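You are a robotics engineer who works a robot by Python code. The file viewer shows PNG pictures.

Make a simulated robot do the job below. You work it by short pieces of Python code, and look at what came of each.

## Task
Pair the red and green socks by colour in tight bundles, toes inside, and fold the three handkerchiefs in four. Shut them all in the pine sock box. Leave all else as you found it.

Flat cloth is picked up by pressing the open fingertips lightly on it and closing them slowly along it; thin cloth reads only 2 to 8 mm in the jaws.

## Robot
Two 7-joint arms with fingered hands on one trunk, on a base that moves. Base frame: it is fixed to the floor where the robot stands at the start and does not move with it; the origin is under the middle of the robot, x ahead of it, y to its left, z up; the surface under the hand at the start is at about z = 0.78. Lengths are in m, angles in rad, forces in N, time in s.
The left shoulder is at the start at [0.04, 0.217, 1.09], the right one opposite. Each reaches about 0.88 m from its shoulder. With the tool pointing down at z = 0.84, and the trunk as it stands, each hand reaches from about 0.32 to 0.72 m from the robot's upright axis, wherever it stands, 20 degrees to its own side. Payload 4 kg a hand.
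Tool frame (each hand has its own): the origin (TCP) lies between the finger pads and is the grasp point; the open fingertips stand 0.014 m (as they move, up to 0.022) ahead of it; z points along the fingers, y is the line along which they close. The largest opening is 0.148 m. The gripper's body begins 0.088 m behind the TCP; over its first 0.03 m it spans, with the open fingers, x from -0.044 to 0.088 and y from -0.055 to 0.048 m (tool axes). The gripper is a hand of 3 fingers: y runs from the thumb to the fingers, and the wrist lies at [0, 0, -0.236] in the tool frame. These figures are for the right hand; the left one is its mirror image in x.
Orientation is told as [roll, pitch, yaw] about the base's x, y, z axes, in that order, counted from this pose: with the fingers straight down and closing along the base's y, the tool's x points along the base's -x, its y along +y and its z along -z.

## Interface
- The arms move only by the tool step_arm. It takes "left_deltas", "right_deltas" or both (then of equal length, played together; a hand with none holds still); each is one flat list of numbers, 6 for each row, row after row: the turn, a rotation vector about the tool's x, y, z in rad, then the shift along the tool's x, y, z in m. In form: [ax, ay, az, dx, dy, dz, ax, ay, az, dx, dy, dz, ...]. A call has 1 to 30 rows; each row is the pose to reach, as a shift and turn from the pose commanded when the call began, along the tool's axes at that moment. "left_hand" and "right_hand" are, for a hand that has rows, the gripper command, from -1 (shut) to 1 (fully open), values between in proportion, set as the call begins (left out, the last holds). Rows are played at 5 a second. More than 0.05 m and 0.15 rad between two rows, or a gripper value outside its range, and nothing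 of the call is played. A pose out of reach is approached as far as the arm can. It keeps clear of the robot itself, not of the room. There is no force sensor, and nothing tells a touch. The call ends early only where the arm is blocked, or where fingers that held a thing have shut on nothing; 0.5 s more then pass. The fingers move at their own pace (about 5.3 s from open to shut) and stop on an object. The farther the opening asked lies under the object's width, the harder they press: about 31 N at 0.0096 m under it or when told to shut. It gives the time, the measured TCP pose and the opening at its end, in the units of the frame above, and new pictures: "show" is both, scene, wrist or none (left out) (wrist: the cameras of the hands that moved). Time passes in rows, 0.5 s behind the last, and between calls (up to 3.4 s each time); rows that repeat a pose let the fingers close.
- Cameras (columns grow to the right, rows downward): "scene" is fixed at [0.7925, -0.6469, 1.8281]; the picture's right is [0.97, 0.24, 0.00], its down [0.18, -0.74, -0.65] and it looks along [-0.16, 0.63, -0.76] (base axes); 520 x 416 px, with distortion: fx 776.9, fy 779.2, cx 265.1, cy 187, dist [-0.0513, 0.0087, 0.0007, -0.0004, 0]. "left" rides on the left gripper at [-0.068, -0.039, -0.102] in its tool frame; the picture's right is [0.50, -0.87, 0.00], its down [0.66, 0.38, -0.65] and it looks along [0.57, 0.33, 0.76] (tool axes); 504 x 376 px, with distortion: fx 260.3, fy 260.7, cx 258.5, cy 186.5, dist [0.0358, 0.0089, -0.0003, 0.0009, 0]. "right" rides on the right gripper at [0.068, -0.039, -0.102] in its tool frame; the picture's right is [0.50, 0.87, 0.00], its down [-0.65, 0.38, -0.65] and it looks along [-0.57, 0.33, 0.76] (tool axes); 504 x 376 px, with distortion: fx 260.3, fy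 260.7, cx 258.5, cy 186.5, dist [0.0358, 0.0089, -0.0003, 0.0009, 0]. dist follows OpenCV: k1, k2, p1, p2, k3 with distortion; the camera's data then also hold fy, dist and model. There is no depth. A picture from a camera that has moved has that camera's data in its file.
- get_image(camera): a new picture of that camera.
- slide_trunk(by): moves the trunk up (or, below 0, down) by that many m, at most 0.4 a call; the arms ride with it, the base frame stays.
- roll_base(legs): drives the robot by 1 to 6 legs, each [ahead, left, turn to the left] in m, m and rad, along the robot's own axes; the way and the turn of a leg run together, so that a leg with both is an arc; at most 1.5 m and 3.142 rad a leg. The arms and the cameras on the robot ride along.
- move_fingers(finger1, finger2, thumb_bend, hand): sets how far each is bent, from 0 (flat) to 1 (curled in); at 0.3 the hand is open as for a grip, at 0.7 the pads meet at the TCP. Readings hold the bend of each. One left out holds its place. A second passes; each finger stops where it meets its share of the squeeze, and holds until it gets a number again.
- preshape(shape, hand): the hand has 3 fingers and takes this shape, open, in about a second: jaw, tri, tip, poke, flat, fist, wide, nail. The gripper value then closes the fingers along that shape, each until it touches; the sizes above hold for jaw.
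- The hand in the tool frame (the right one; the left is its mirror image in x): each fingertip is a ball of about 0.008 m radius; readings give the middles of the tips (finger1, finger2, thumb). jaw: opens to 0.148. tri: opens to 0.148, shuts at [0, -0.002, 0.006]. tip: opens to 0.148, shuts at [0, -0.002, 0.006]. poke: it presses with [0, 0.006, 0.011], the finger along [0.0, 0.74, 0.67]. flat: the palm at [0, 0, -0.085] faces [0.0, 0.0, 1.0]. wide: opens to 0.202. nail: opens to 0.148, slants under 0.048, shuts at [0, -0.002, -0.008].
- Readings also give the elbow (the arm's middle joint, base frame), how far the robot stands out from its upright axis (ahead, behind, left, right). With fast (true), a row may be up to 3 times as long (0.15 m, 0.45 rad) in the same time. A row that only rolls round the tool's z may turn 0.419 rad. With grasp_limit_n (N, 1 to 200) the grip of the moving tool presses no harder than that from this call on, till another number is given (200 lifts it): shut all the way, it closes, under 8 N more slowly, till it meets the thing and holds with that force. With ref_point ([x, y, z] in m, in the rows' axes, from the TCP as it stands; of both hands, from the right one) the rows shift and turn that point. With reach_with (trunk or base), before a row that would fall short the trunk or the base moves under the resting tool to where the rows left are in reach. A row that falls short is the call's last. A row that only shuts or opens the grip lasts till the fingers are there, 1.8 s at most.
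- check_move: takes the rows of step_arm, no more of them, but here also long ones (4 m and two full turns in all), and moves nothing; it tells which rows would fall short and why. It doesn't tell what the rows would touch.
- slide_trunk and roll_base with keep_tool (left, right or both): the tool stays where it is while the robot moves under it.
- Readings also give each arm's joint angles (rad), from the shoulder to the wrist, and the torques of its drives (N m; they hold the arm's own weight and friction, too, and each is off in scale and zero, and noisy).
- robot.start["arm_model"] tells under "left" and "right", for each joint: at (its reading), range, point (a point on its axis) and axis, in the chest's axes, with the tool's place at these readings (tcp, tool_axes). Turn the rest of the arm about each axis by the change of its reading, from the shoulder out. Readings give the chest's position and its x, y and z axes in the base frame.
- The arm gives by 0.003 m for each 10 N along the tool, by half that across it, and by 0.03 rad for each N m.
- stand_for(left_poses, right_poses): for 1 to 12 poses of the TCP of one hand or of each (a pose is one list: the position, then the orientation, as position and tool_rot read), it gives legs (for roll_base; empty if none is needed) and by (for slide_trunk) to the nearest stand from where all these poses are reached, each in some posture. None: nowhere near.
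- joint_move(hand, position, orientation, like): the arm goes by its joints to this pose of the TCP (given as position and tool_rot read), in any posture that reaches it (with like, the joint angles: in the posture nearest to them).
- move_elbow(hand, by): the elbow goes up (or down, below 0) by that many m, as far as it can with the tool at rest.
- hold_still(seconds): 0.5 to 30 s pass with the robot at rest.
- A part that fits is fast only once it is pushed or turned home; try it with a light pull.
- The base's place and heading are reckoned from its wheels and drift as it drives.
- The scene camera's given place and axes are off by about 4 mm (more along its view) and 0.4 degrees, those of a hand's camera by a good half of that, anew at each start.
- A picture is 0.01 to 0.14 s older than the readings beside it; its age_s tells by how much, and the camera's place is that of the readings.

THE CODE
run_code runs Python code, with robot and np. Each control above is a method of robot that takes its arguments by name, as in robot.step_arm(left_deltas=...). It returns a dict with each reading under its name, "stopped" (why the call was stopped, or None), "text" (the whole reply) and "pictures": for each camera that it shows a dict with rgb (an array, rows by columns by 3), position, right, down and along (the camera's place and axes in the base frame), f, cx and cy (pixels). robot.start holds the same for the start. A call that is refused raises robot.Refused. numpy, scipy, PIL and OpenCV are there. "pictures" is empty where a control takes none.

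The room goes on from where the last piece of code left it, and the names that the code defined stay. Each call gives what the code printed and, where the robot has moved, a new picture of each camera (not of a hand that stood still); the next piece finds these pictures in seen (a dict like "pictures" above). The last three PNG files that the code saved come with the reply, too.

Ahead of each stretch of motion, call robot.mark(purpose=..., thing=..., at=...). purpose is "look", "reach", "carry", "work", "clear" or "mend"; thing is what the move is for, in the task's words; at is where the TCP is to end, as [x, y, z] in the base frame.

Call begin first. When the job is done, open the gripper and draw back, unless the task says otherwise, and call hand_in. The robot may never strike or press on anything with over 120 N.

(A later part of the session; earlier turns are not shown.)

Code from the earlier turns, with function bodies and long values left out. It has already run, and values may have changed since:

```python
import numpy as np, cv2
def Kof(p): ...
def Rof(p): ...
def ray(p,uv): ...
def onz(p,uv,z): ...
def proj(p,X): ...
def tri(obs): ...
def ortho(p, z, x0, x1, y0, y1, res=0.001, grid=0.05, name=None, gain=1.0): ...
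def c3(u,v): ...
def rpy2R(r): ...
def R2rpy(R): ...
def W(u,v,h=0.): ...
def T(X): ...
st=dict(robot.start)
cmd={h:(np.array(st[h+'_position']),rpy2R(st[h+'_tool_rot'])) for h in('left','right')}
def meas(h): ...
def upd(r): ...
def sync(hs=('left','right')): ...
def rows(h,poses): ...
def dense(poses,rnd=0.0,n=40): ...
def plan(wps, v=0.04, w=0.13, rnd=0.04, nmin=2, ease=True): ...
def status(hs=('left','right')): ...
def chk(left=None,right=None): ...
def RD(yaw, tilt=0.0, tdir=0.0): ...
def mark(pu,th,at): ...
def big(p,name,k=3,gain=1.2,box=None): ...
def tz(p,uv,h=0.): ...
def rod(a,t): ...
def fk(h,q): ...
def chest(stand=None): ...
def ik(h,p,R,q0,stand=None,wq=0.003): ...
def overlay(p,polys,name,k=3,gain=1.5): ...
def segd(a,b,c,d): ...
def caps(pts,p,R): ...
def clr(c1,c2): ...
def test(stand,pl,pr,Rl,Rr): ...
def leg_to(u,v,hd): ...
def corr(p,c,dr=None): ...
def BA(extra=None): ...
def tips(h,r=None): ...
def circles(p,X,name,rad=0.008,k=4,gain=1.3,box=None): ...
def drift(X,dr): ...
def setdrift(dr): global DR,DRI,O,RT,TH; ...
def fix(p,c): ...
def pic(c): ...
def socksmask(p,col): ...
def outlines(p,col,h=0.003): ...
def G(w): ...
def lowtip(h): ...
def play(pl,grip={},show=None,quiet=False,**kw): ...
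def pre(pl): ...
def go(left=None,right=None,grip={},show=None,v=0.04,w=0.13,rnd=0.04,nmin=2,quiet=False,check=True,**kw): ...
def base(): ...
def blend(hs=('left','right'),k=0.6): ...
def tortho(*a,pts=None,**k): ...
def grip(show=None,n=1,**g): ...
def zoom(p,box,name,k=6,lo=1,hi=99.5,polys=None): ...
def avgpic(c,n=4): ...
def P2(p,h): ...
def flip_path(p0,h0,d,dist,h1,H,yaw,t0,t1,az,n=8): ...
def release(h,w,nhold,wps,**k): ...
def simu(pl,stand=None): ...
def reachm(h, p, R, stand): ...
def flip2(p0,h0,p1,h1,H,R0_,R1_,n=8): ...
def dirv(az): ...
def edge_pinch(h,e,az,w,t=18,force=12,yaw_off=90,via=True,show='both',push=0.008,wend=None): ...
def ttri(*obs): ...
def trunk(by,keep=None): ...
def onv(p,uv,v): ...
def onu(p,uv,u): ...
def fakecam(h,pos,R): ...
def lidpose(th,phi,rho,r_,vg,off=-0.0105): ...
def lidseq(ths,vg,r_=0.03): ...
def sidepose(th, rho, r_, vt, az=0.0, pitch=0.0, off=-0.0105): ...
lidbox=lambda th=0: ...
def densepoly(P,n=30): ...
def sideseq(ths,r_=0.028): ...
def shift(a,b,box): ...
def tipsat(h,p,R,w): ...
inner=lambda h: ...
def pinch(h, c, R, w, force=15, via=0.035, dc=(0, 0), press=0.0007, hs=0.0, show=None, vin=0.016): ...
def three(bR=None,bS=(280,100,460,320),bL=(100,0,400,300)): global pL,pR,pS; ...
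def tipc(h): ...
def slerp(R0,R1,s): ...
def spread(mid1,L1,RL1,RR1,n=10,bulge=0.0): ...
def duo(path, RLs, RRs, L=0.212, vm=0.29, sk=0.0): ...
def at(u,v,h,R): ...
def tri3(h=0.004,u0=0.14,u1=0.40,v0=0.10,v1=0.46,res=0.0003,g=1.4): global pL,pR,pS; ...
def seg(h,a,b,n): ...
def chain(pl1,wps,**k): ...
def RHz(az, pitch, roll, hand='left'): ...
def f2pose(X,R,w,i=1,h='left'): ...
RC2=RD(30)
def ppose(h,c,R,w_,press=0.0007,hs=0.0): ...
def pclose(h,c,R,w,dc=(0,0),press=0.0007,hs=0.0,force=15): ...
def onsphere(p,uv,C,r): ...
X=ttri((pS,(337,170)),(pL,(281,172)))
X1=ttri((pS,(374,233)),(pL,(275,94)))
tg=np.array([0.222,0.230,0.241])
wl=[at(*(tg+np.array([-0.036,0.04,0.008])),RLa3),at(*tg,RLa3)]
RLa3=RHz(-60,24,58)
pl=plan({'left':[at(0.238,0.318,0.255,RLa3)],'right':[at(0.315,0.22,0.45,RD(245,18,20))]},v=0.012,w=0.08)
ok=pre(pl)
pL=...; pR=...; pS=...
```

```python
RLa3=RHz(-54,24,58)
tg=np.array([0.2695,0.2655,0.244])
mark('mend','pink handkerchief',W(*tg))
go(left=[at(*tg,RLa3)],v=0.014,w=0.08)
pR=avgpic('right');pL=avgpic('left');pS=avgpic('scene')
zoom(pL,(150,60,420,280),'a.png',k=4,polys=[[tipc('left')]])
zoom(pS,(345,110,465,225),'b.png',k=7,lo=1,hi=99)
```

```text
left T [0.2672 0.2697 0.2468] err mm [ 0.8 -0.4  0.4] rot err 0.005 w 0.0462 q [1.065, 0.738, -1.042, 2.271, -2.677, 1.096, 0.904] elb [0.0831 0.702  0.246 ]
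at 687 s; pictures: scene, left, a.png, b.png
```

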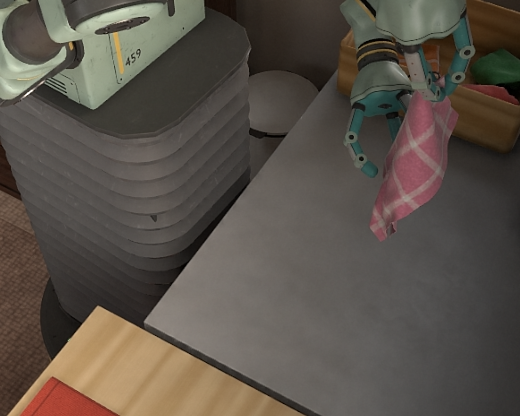

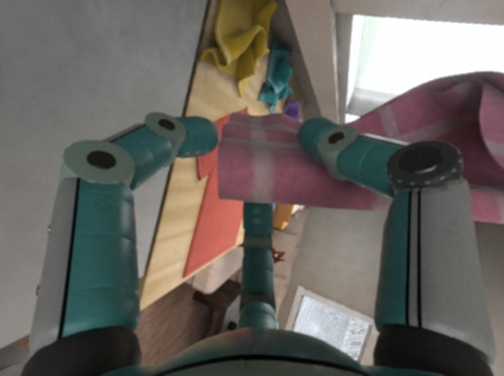

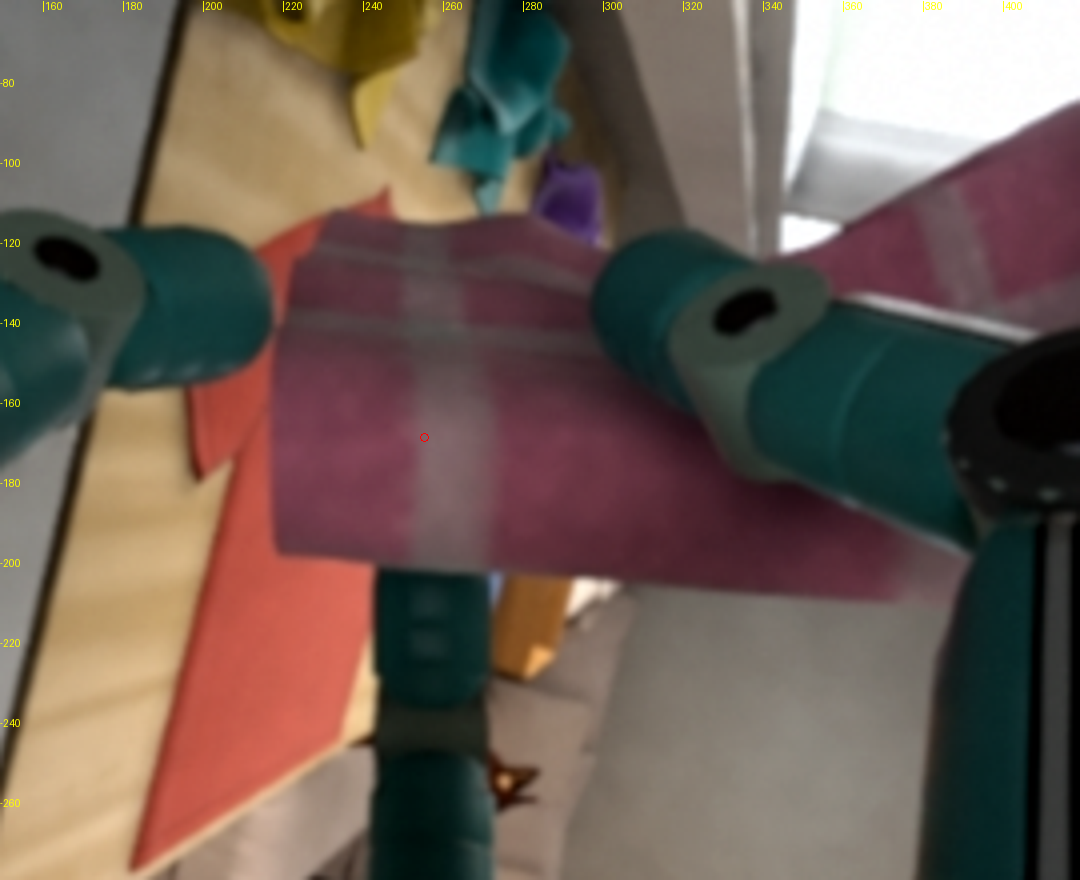

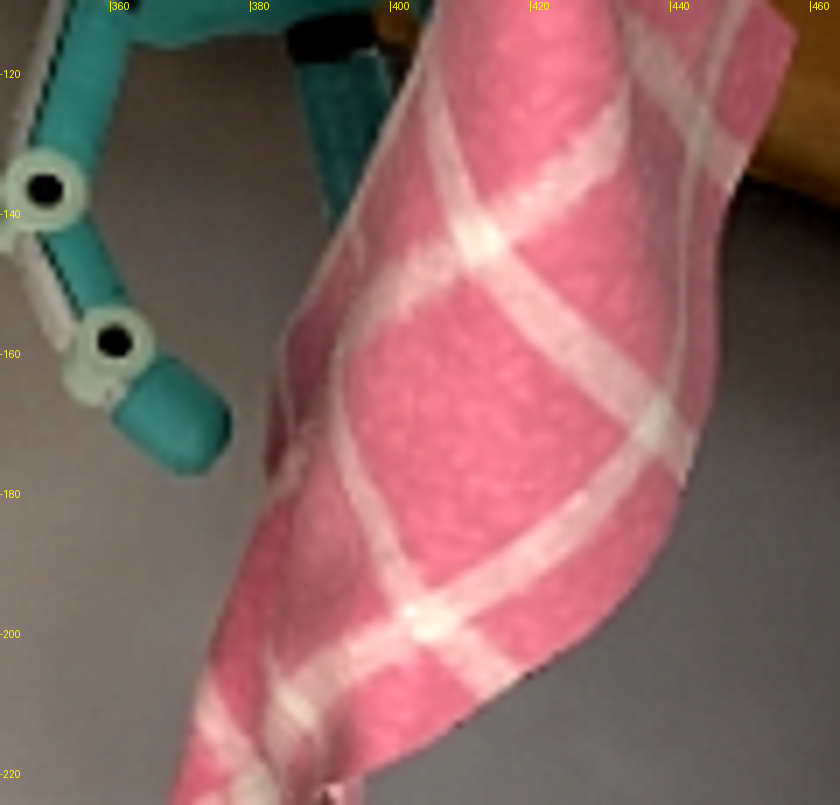

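```python
play({'left':[cmd['left']]*2},grip={'left':-1},grasp_limit_n=15);print(st['left_fingertips'])
a=T(tipc('left'));b=T(tipc('right'));print(np.linalg.norm(a-b))
RLp=RD(30,20,-20);Lp=0.212
wl,wr_=spread((0.32,0.32,0.22),Lp,RLp,RD(90,20,20),bulge=0.03)
wr_=[(W(*T(p+0.006*R[:,2]))-0.006*RD(245-155*s,18+2*s,20)[:,2],RD(245-155*s,18+2*s,20)) for (p,R),s in zip(wr_,np.linspace(0.1,1,10))]
pl=plan({'left':wl,'right':wr_},v=0.022,w=0.14,rnd=0.005);ok=pre(pl);print(len(pl['left']),ok);simu(pl)
pL=pic('left');zoom(pL,(150,60,420,280),'a.png',k=4)
```

```text
left T [0.2668 0.2698 0.2471] err mm [ 0.5 -0.3  0.7] rot err 0.006 w 0.0 q [1.065, 0.738, -1.042, 2.272, -2.679, 1.098, 0.904] elb [0.0831 0.702  0.246 ]
[[-0.0082, 0.0061, 0.0082], [0.0079, 0.006, 0.0082], [-0.0003, -0.0068, 0.0087]]
0.21581589376132607
L0 0.2158
22 True
[(0, 0, 185), (0, 0, 183), (0, 0, 181), (0, 0, 178), (0, 0, 176), (0, 0, 173), (0, 0, 170), (0, 0, 167), (0, 0, 164), (0, 0, 160), (0, 0, 158), (0, 0, 154), (0, 0, 151), (0, 0, 148), (0, 0, 145), (0, 0, 141), (0, 0, 138), (0, 0, 134), (0, 0, 131), (0, 0, 128), (0, 0, 125), (0, 0, 124)]
{'left': array([ 1.7398,  0.7438, -1.5693,  1.8343, -2.1949,  1.6969, -0.3746]), 'right': array([ 2.1009,  0.2467, -2.1444,  1.6156, -1.593 ,  1.0715,  0.8736])}
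at 690 s; pictures: scene, left, a.png
```

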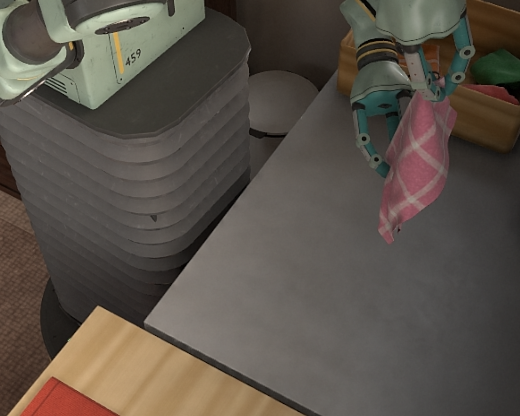

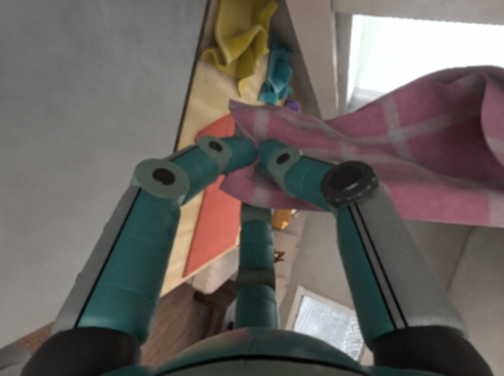

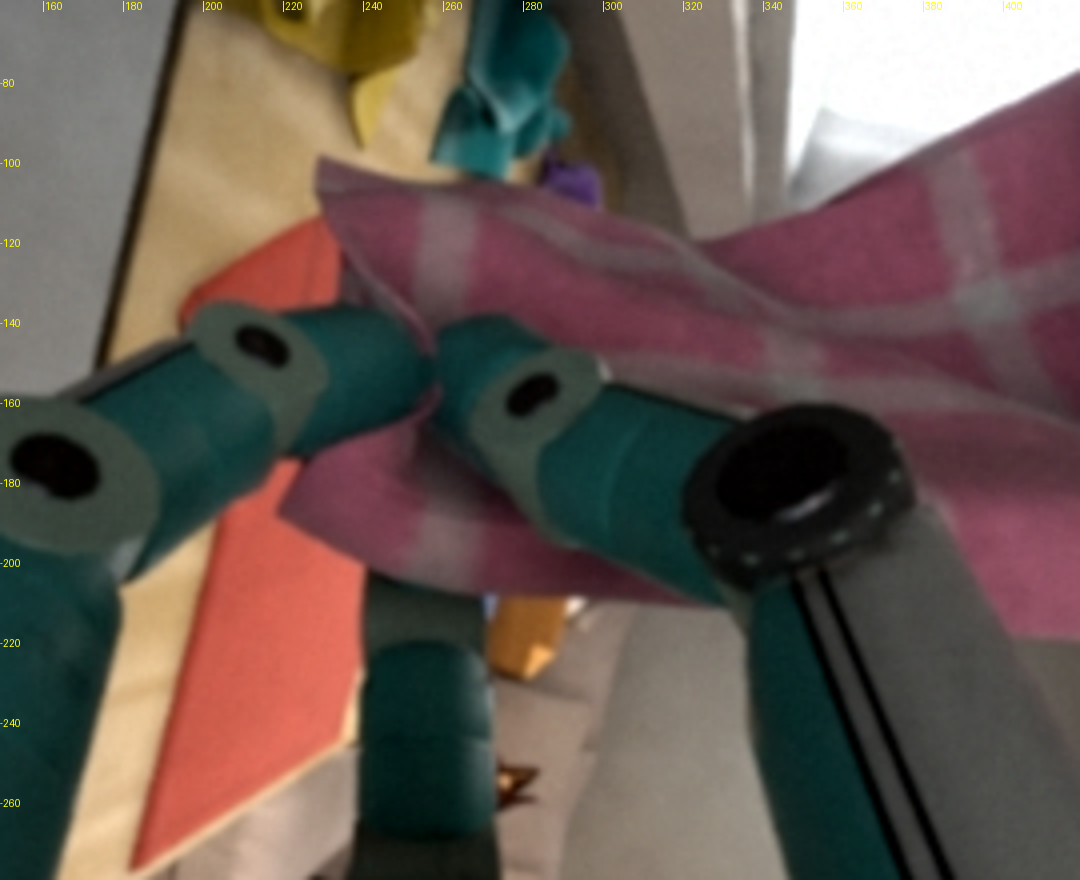

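```python
mark('mend','pink handkerchief',wl[-1][0]);play(pl)
pR=avgpic('right');pL=avgpic('left');pS=avgpic('scene')
zoom(pR,(80,0,450,376),'a.png',k=3,lo=1,hi=97)
zoom(pS,(350,90,500,280),'b.png',k=5,lo=1,hi=95)
zoom(pL,(150,50,504,300),'c.png',k=3)
```

```text
left T [0.3186 0.4268 0.2265] err mm [ 0.5 -0.   0.9] rot err 0.005 w 0.0 q [1.744, 0.752, -1.576, 1.862, -2.201, 1.686, -0.351] elb [0.1071 0.7015 0.421 ]
right T [0.3177 0.2129 0.2262] err mm [-0.5 -0.3  0.6] rot err 0.001 w 0.0 q [2.129, 0.239, -2.183, 1.646, -1.567, 1.023, 0.904] elb [ 0.0795 -0.0228  0.548 ]
at 695 s; pictures: scene, right, left, a.png, b.png, c.png
```

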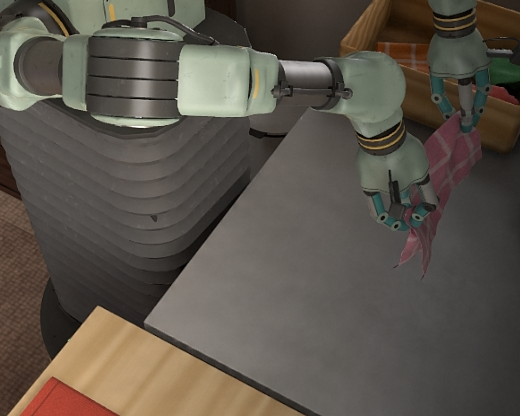

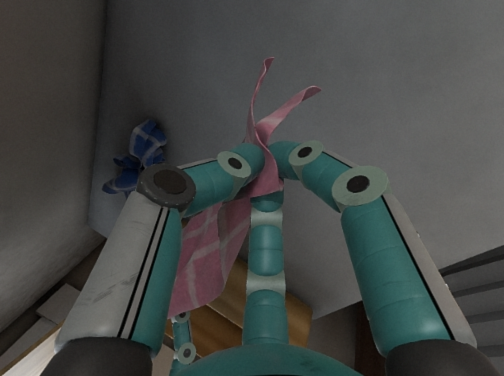

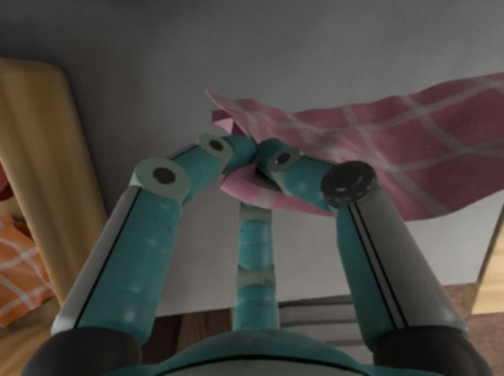

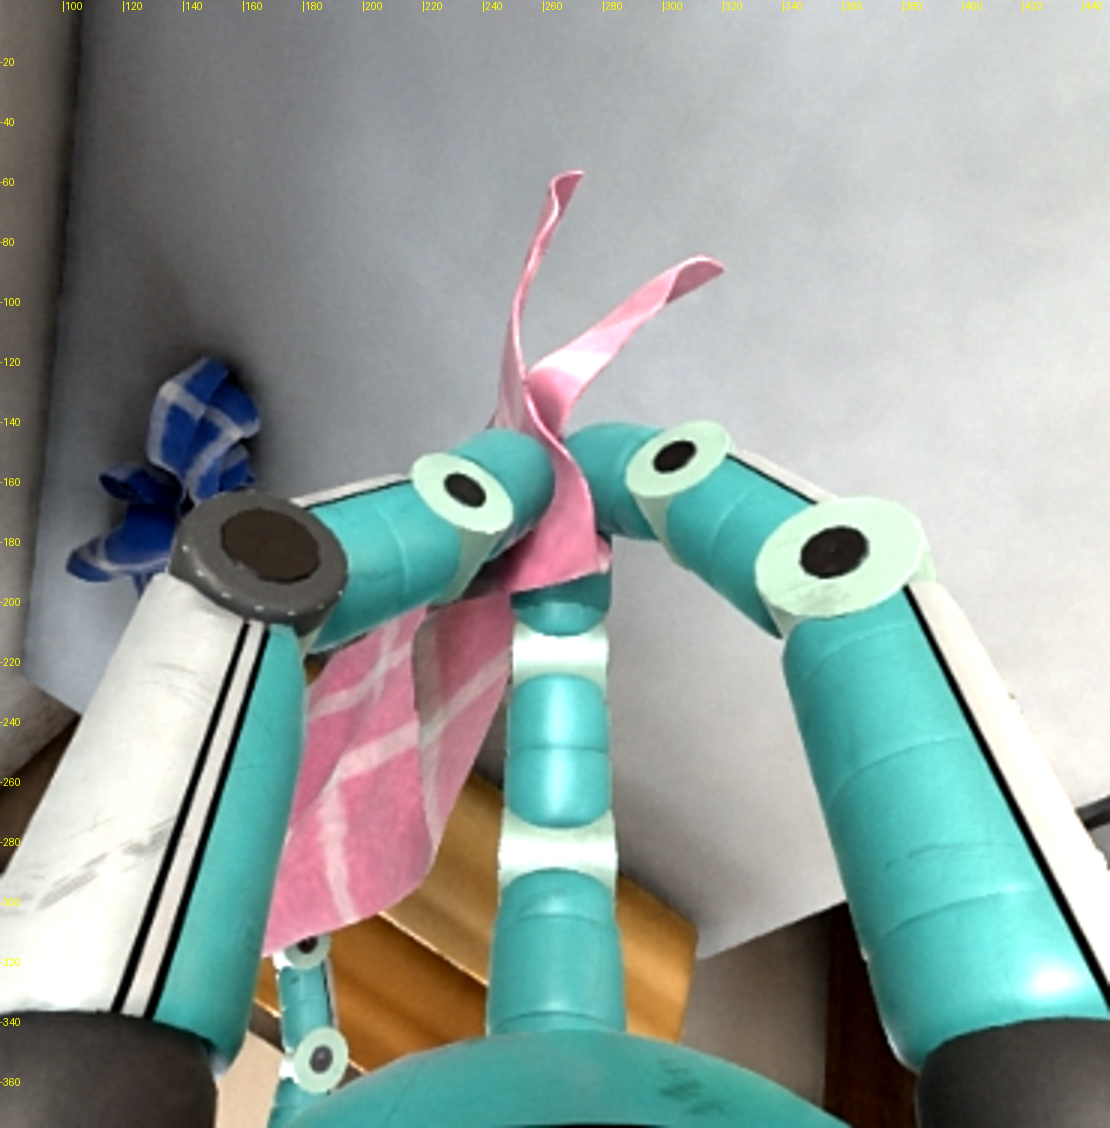

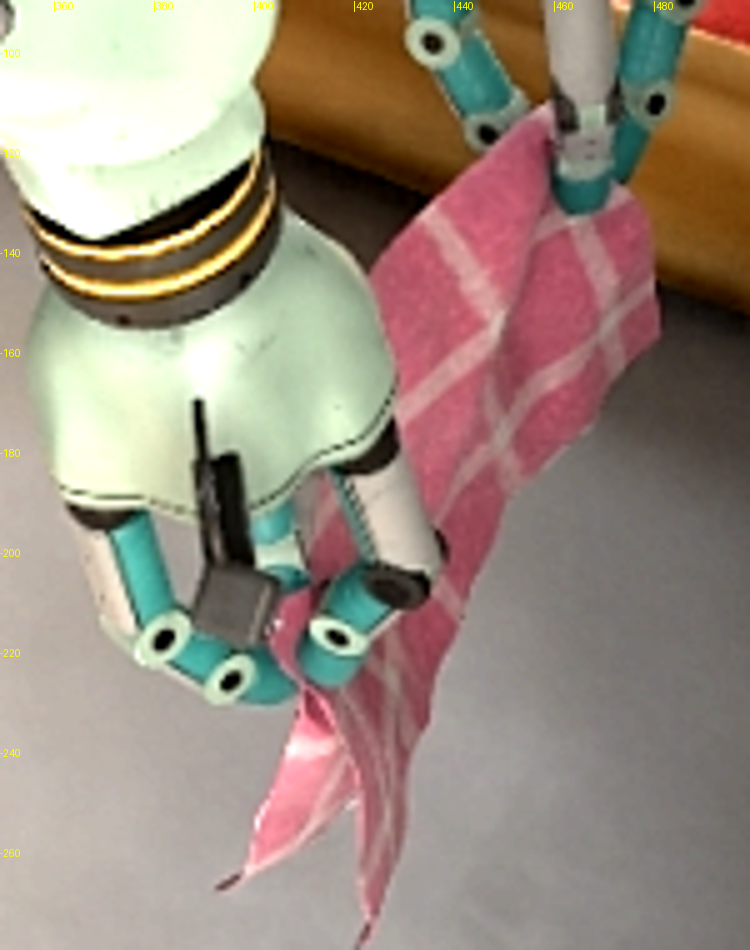

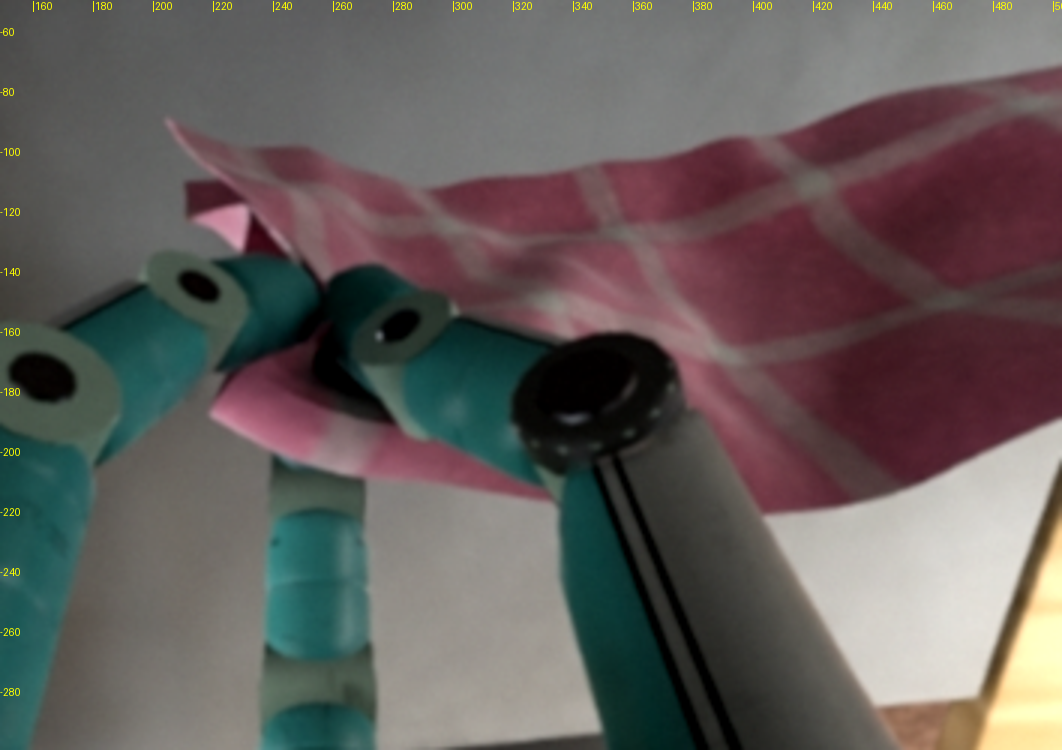

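```python
ttri((pS,(420,280)),(pR,(273,57)))
ttri((pS,(392,268)),(pR,(320,89)))
ttri((pS,(481,155)),(pL,(204,88)))
for hh in (0.09,0.10,0.11): print(hh,tz(pL,(211,110),hh))
print(T(tipc('left')),T(tipc('right')))
```

```text
[0.3573 0.199  0.1211] [array([ 0.3, -0.1]), array([ 0.5, -0.1])]
[0.3149 0.1953 0.1252] [array([0.4, 0.1]), array([0.8, 0.2])]
[0.3559 0.455  0.1418] [array([1.4, 0.4]), array([0.7, 3.2])]
0.09 [0.3382 0.4547 0.09  ]
0.1 [0.3391 0.4541 0.1   ]
0.11 [0.34   0.4535 0.11  ]
[0.32  0.426 0.22 ] [0.32  0.214 0.22 ]
at 695 s; pictures: none, as the robot has not moved
```

```python
Lp=0.217;vm=0.32
path=[(0.335,0.16),(0.33,0.113),(0.29,0.094),(0.24,0.058),(0.19,0.019)]
RLs=[RD(30,20,-20),RD(30,21,-20),RD(30,22,-20),RD(30,24,-20),RD(30,25,-20)];RRs=[RD(90,20,20),RD(90,21,20),RD(90,22,20),RD(90,24,20),RD(90,25,20)]
wl,wr_=duo(path,RLs,RRs,L=Lp,vm=vm)
pl=plan({'left':wl,'right':wr_},v=0.018,w=0.1,rnd=0.02);ok=pre(pl);print(ok)
if ok:
    mark('work','pink handkerchief',wl[-1][0]);play(pl)
    tri3(0.008,0.10,0.36,0.14,0.49)
```

```text
True
left T [0.1883 0.4294 0.025 ] err mm [ 0.7 -0.1  0.6] rot err 0.005 w 0.0 q [1.342, 0.857, -1.845, 2.335, -2.873, 1.497, 0.26] elb [0.0794 0.7331 0.305 ]
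right T [0.1885 0.2104 0.0248] err mm [ 0.8 -0.4  0.4] rot err 0.006 w 0.0 q [1.719, 0.286, -2.281, 2.154, -2.69, 1.131, 1.829] elb [ 0.119  -0.0448  0.4051]
at 699 s; pictures: scene, right, left, a.png, b.png, c.png
```

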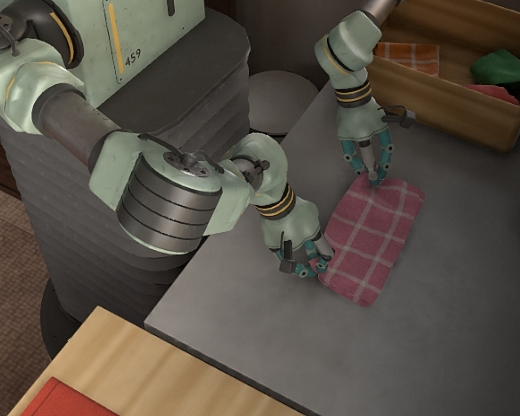

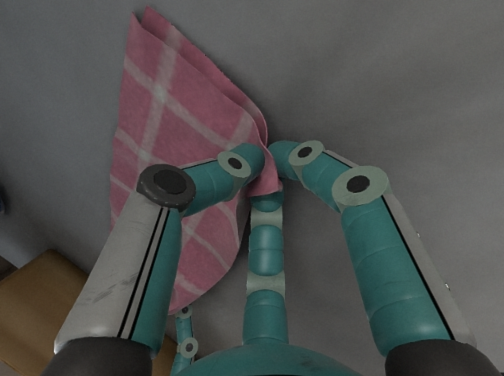

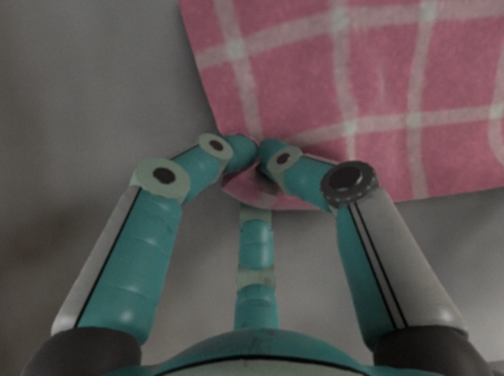

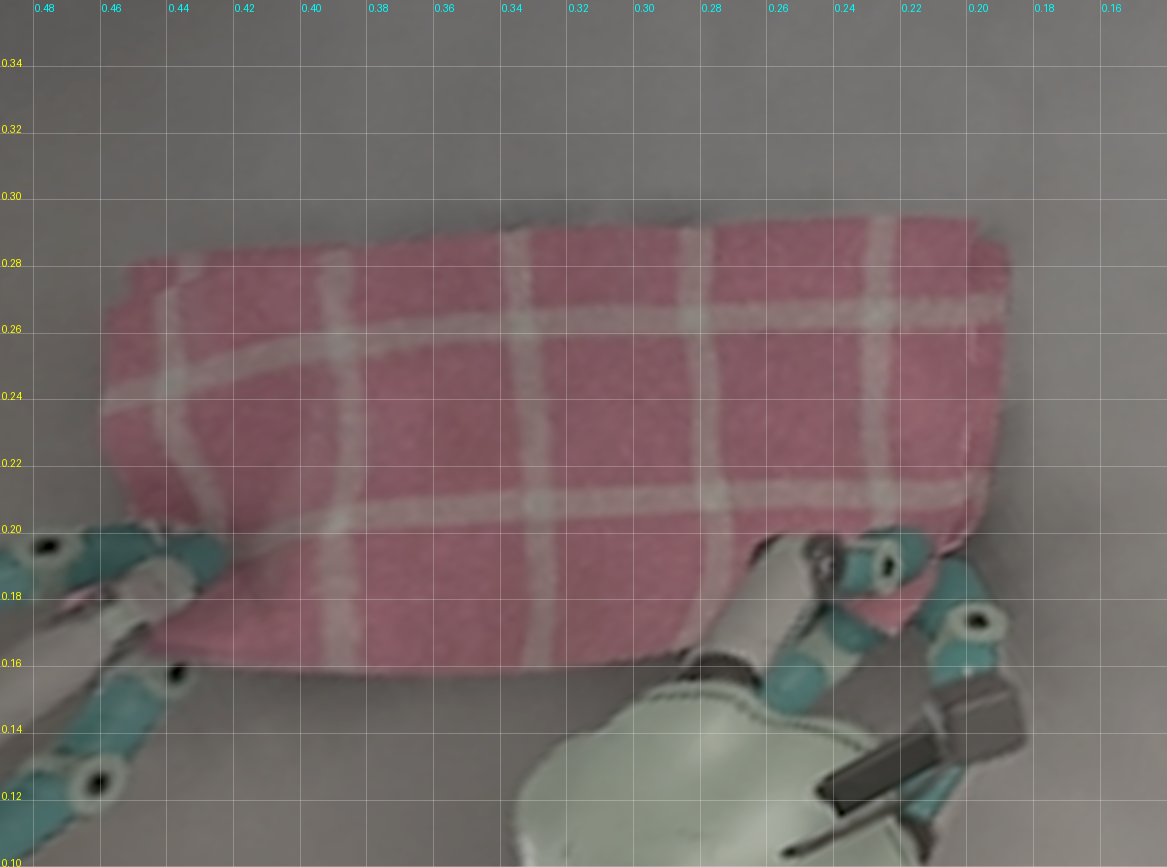

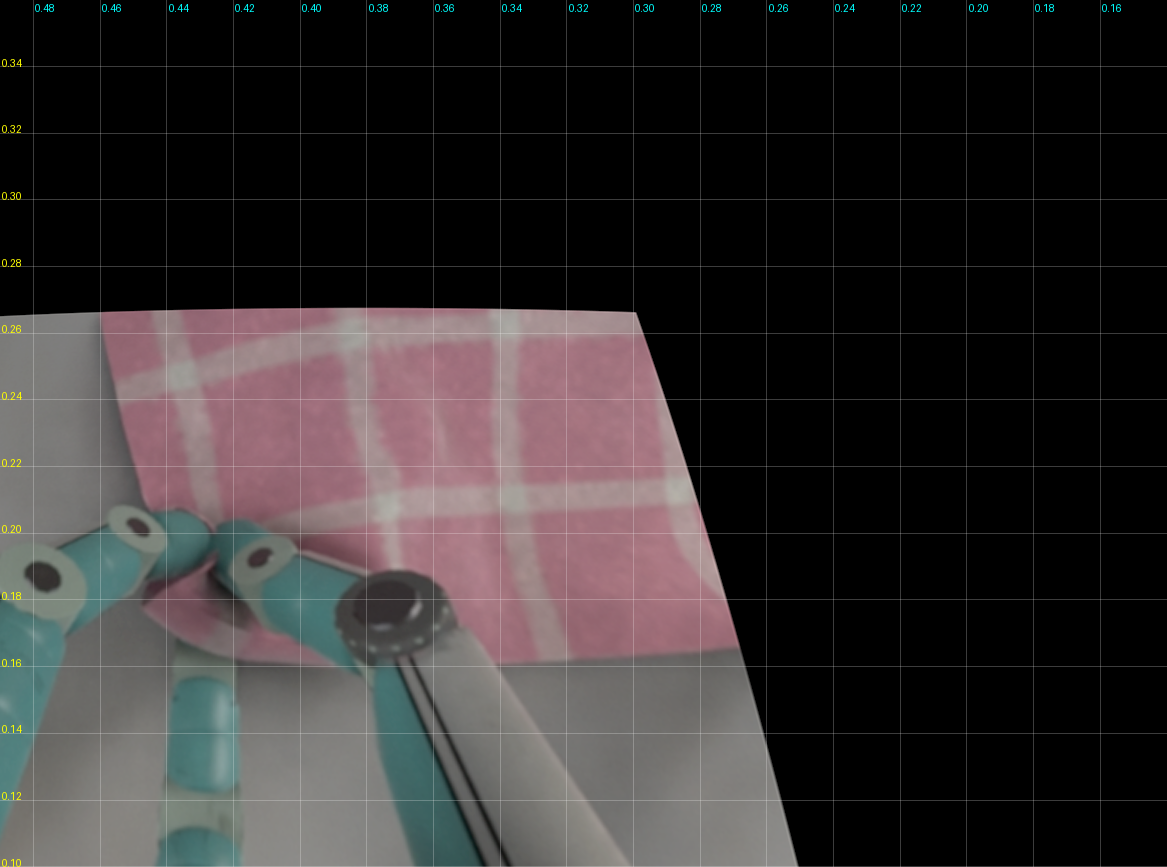

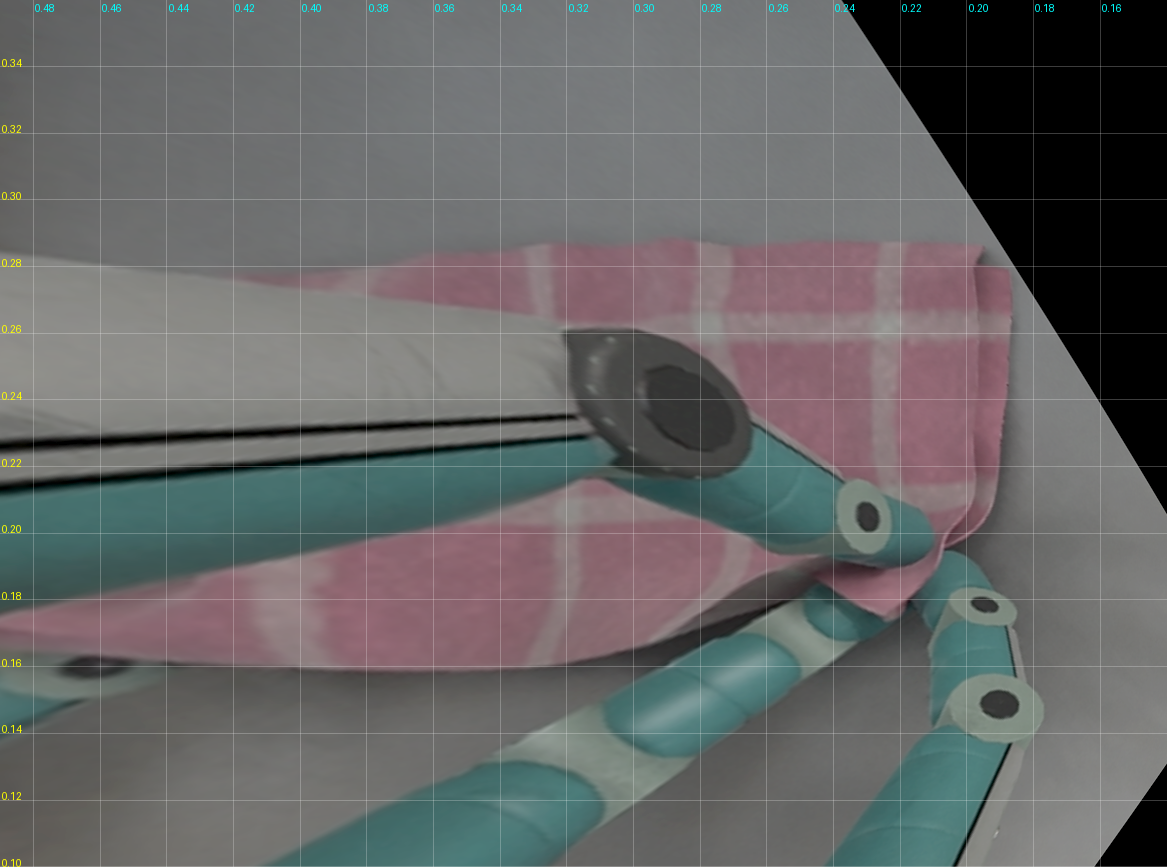

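```python
L0=T(tipc('left'));R0=T(tipc('right'))
pl1={'left':[at(*(L0+np.array([-0.001*i,0.0015*i,0.0013*i])),RD(30,25-1.2*i,-20)) for i in range(1,7)],
     'right':[at(*(R0+np.array([-0.001*i,-0.0015*i,0.0013*i])),RD(90,25-1.0*i,20)) for i in range(1,7)]}
wl=[at(0.165,0.45,0.045,RD(30,12,-20)),at(0.16,0.42,0.085,RD(30,5,-20)),at(0.165,0.345,0.085,RC2)]
wr_=[at(0.167,0.185,0.045,RD(90,15,25)),at(0.18,0.13,0.09,RD(100,18,45)),at(0.21,0.07,0.14,RD(110,25,60))]
pl=chain(pl1,{'left':wl,'right':wr_},v=0.022,w=0.1,rnd=0.025)
ok=pre(pl);print(ok,len(pl['left']))
if ok:
    mark('clear','pink handkerchief',wl[-1][0]);play(pl,grip={'left':G(0.0475),'right':G(0.04)})
    tri3(0.008,0.10,0.36,0.14,0.49)
```

```text
True 17
left T [0.1661 0.345  0.0911] err mm [ 1.  -0.3  0.1] rot err 0.006 w 0.0467 q [1.555, 0.51, -1.723, 2.066, -2.197, 1.731, 0.068] elb [0.1508 0.6214 0.363 ]
right T [0.2095 0.0676 0.1456] err mm [ 0.7 -0.4  0.2] rot err 0.004 w 0.04 q [1.969, 0.88, -2.178, 2.047, -1.679, 0.887, 0.389] elb [-0.0134 -0.2187  0.454 ]
at 704 s; pictures: scene, right, left, a.png, b.png, c.png
```

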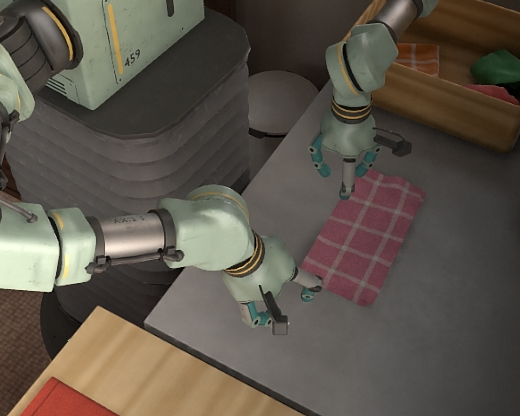

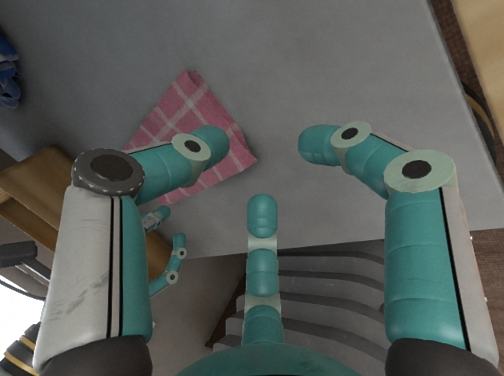

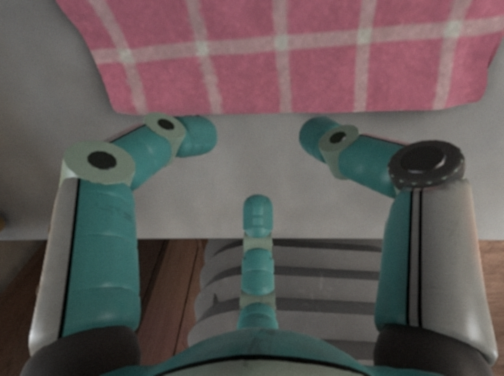

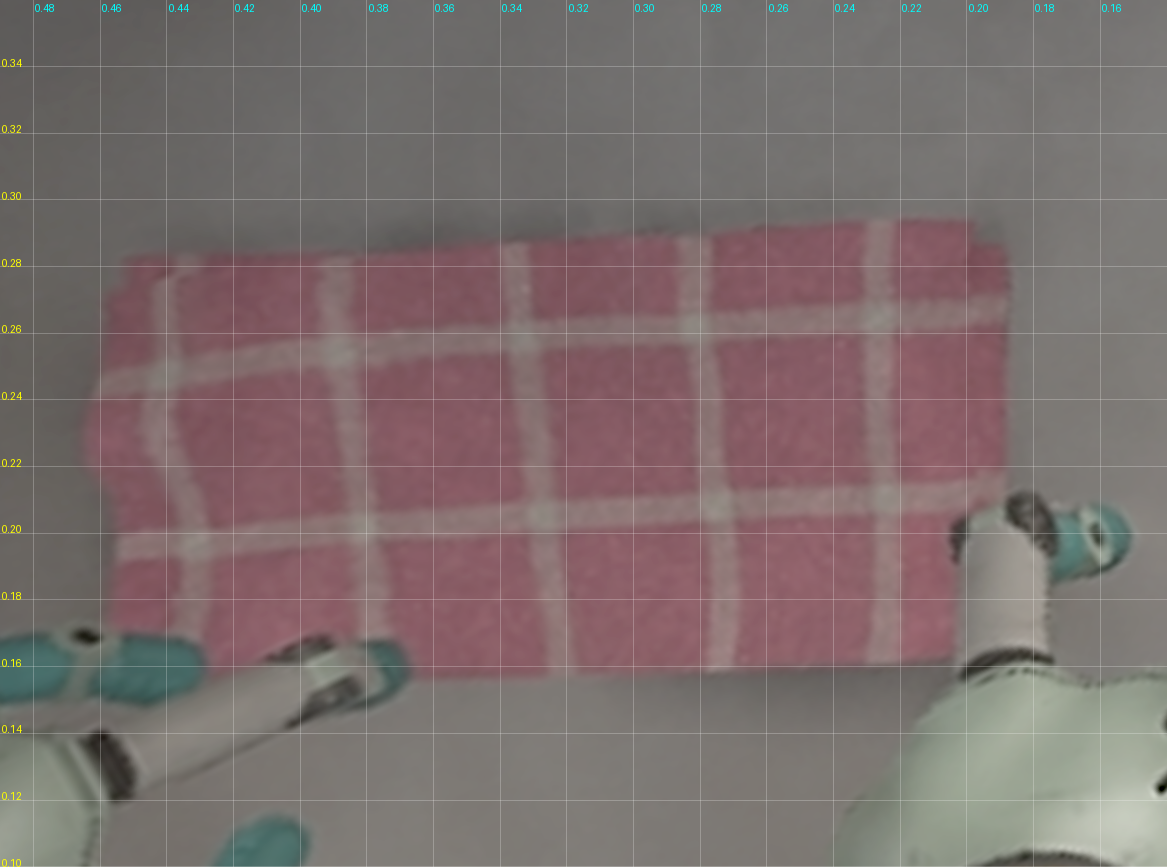

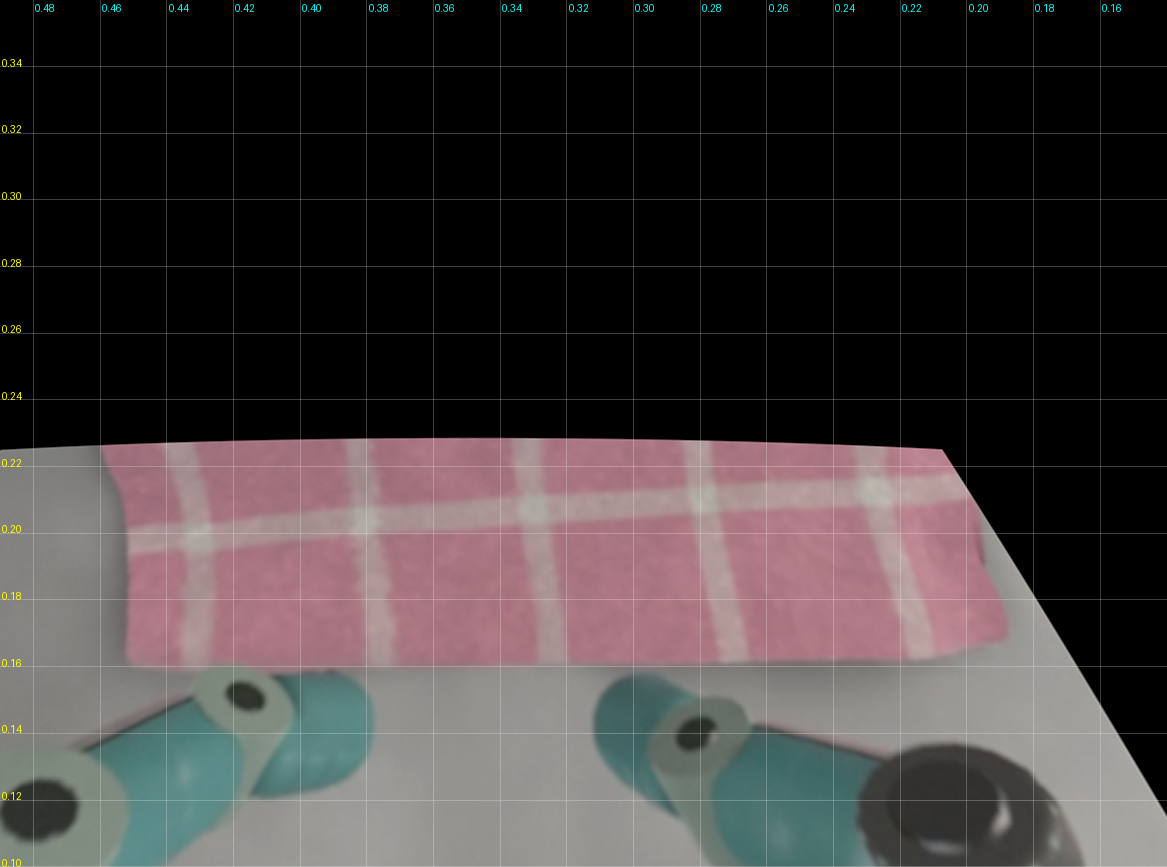

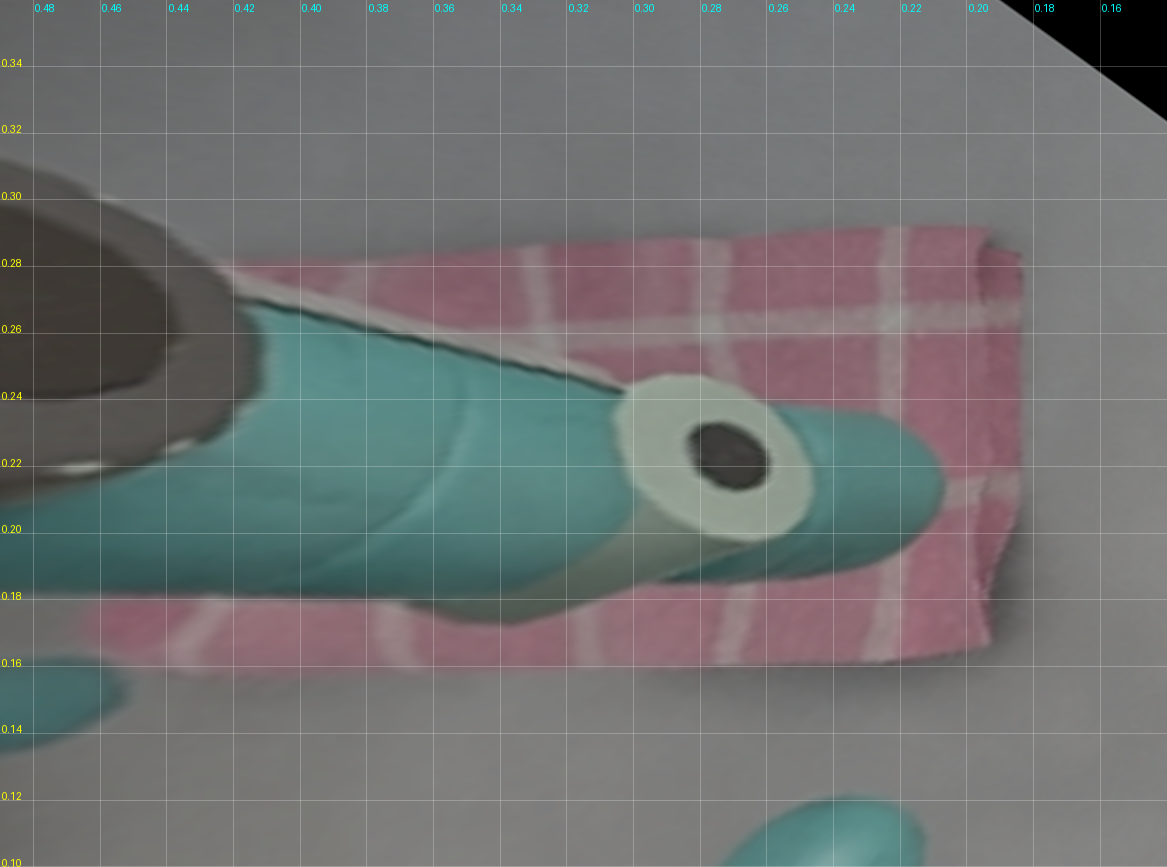

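```python
uc=0.160;vmid=0.3208;RC3=RD(32)
mark('reach','pink handkerchief',W(uc,vmid,0.015))
r=pinch('left',(uc-0.0055,vmid),RC3,0.0475,via=0.03,dc=(0.012,0.0004),press=0.002)
pL=pic('left');zoom(pL,(120,0,400,260),'a.png',k=4)
```

```text
left T [0.1558 0.321  0.0166] err mm [ 1.3 -0.2  2.4] rot err 0.005 w 0.047 q [1.403, 0.429, -1.784, 1.995, -2.334, 1.655, 0.183] elb [0.1543 0.5943 0.309 ]
[0.0034 0.0029 0.0027]
left T [0.1672 0.3209 0.0172] err mm [ 0.6 -0.5  3. ] rot err 0.004 w 0.0 q [1.41, 0.429, -1.78, 1.953, -2.313, 1.644, 0.145] elb [0.1543 0.5943 0.311 ]
[[-0.0037, 0.005, 0.0055], [0.0067, 0.0043, 0.007], [0.0009, -0.0106, 0.006]] [0.0037 0.0022 0.0032]
at 709 s; pictures: scene, left, a.png
```

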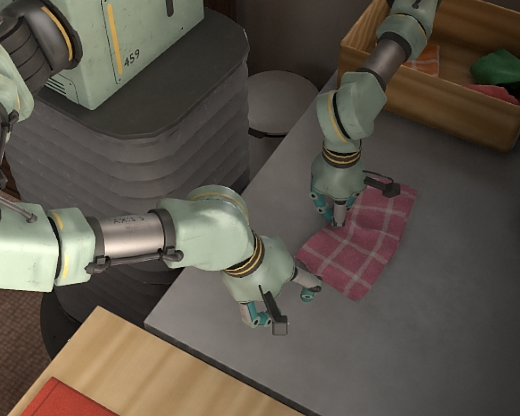

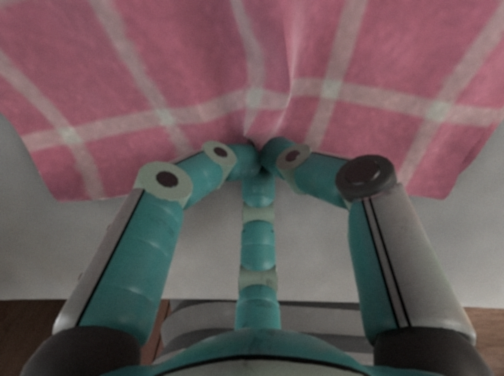

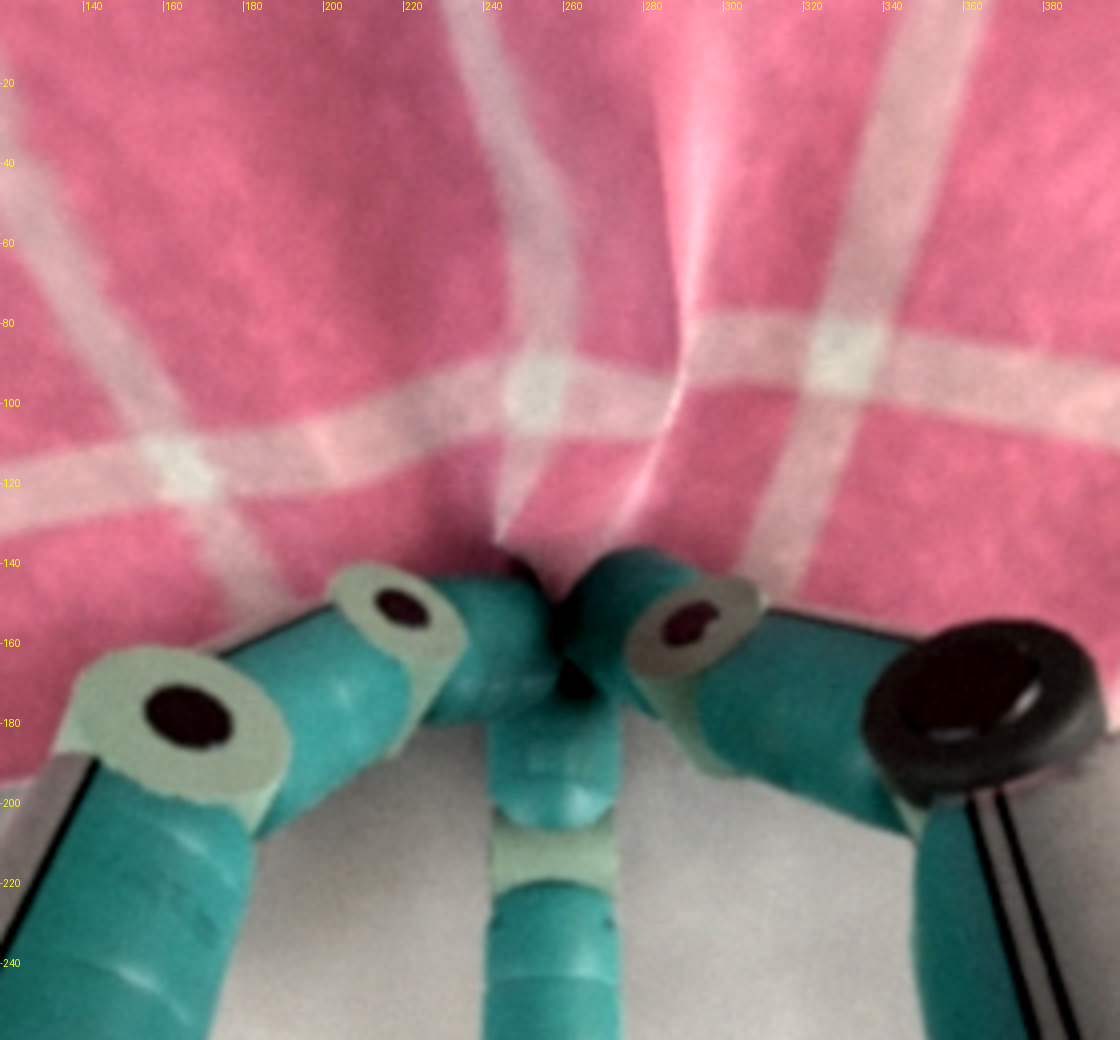

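```python
status()
u0=uc+0.0065
mark('work','pink handkerchief',W(u0,vmid,0.045))
go(left=[at(u0,vmid,0.045,RC3)],v=0.012)
print(st['left_fingertips'])
pL=avgpic('left');pS=avgpic('scene')
zoom(pL,(60,0,460,260),'a.png',k=3);tortho(pS,0.008,0.10,0.36,0.14,0.49,0.0003,0.02,'b.png',1.4)
```

```text
left T [0.1672 0.3209 0.0172] err mm [ 0.6 -0.5  3. ] rot err 0.004 w 0.0 q [1.41, 0.429, -1.78, 1.953, -2.313, 1.644, 0.145] elb [0.1543 0.5943 0.311 ]
right T [0.2093 0.0673 0.1454] err mm [ 0.4 -0.6 -0. ] rot err 0.004 w 0.04 q [1.969, 0.878, -2.178, 2.046, -1.677, 0.887, 0.387] elb [-0.0124 -0.2184  0.454 ]
left T [0.1673 0.3206 0.0514] err mm [ 0.7 -0.4  0.4] rot err 0.004 w 0.0 q [1.475, 0.436, -1.749, 1.991, -2.262, 1.689, 0.14] elb [0.1569 0.5961 0.334 ]
[[-0.0028, 0.0056, 0.005], [0.0076, 0.0032, 0.0076], [0.0009, -0.0106, 0.006]]
at 710 s; pictures: scene, left, a.png, b.png
```

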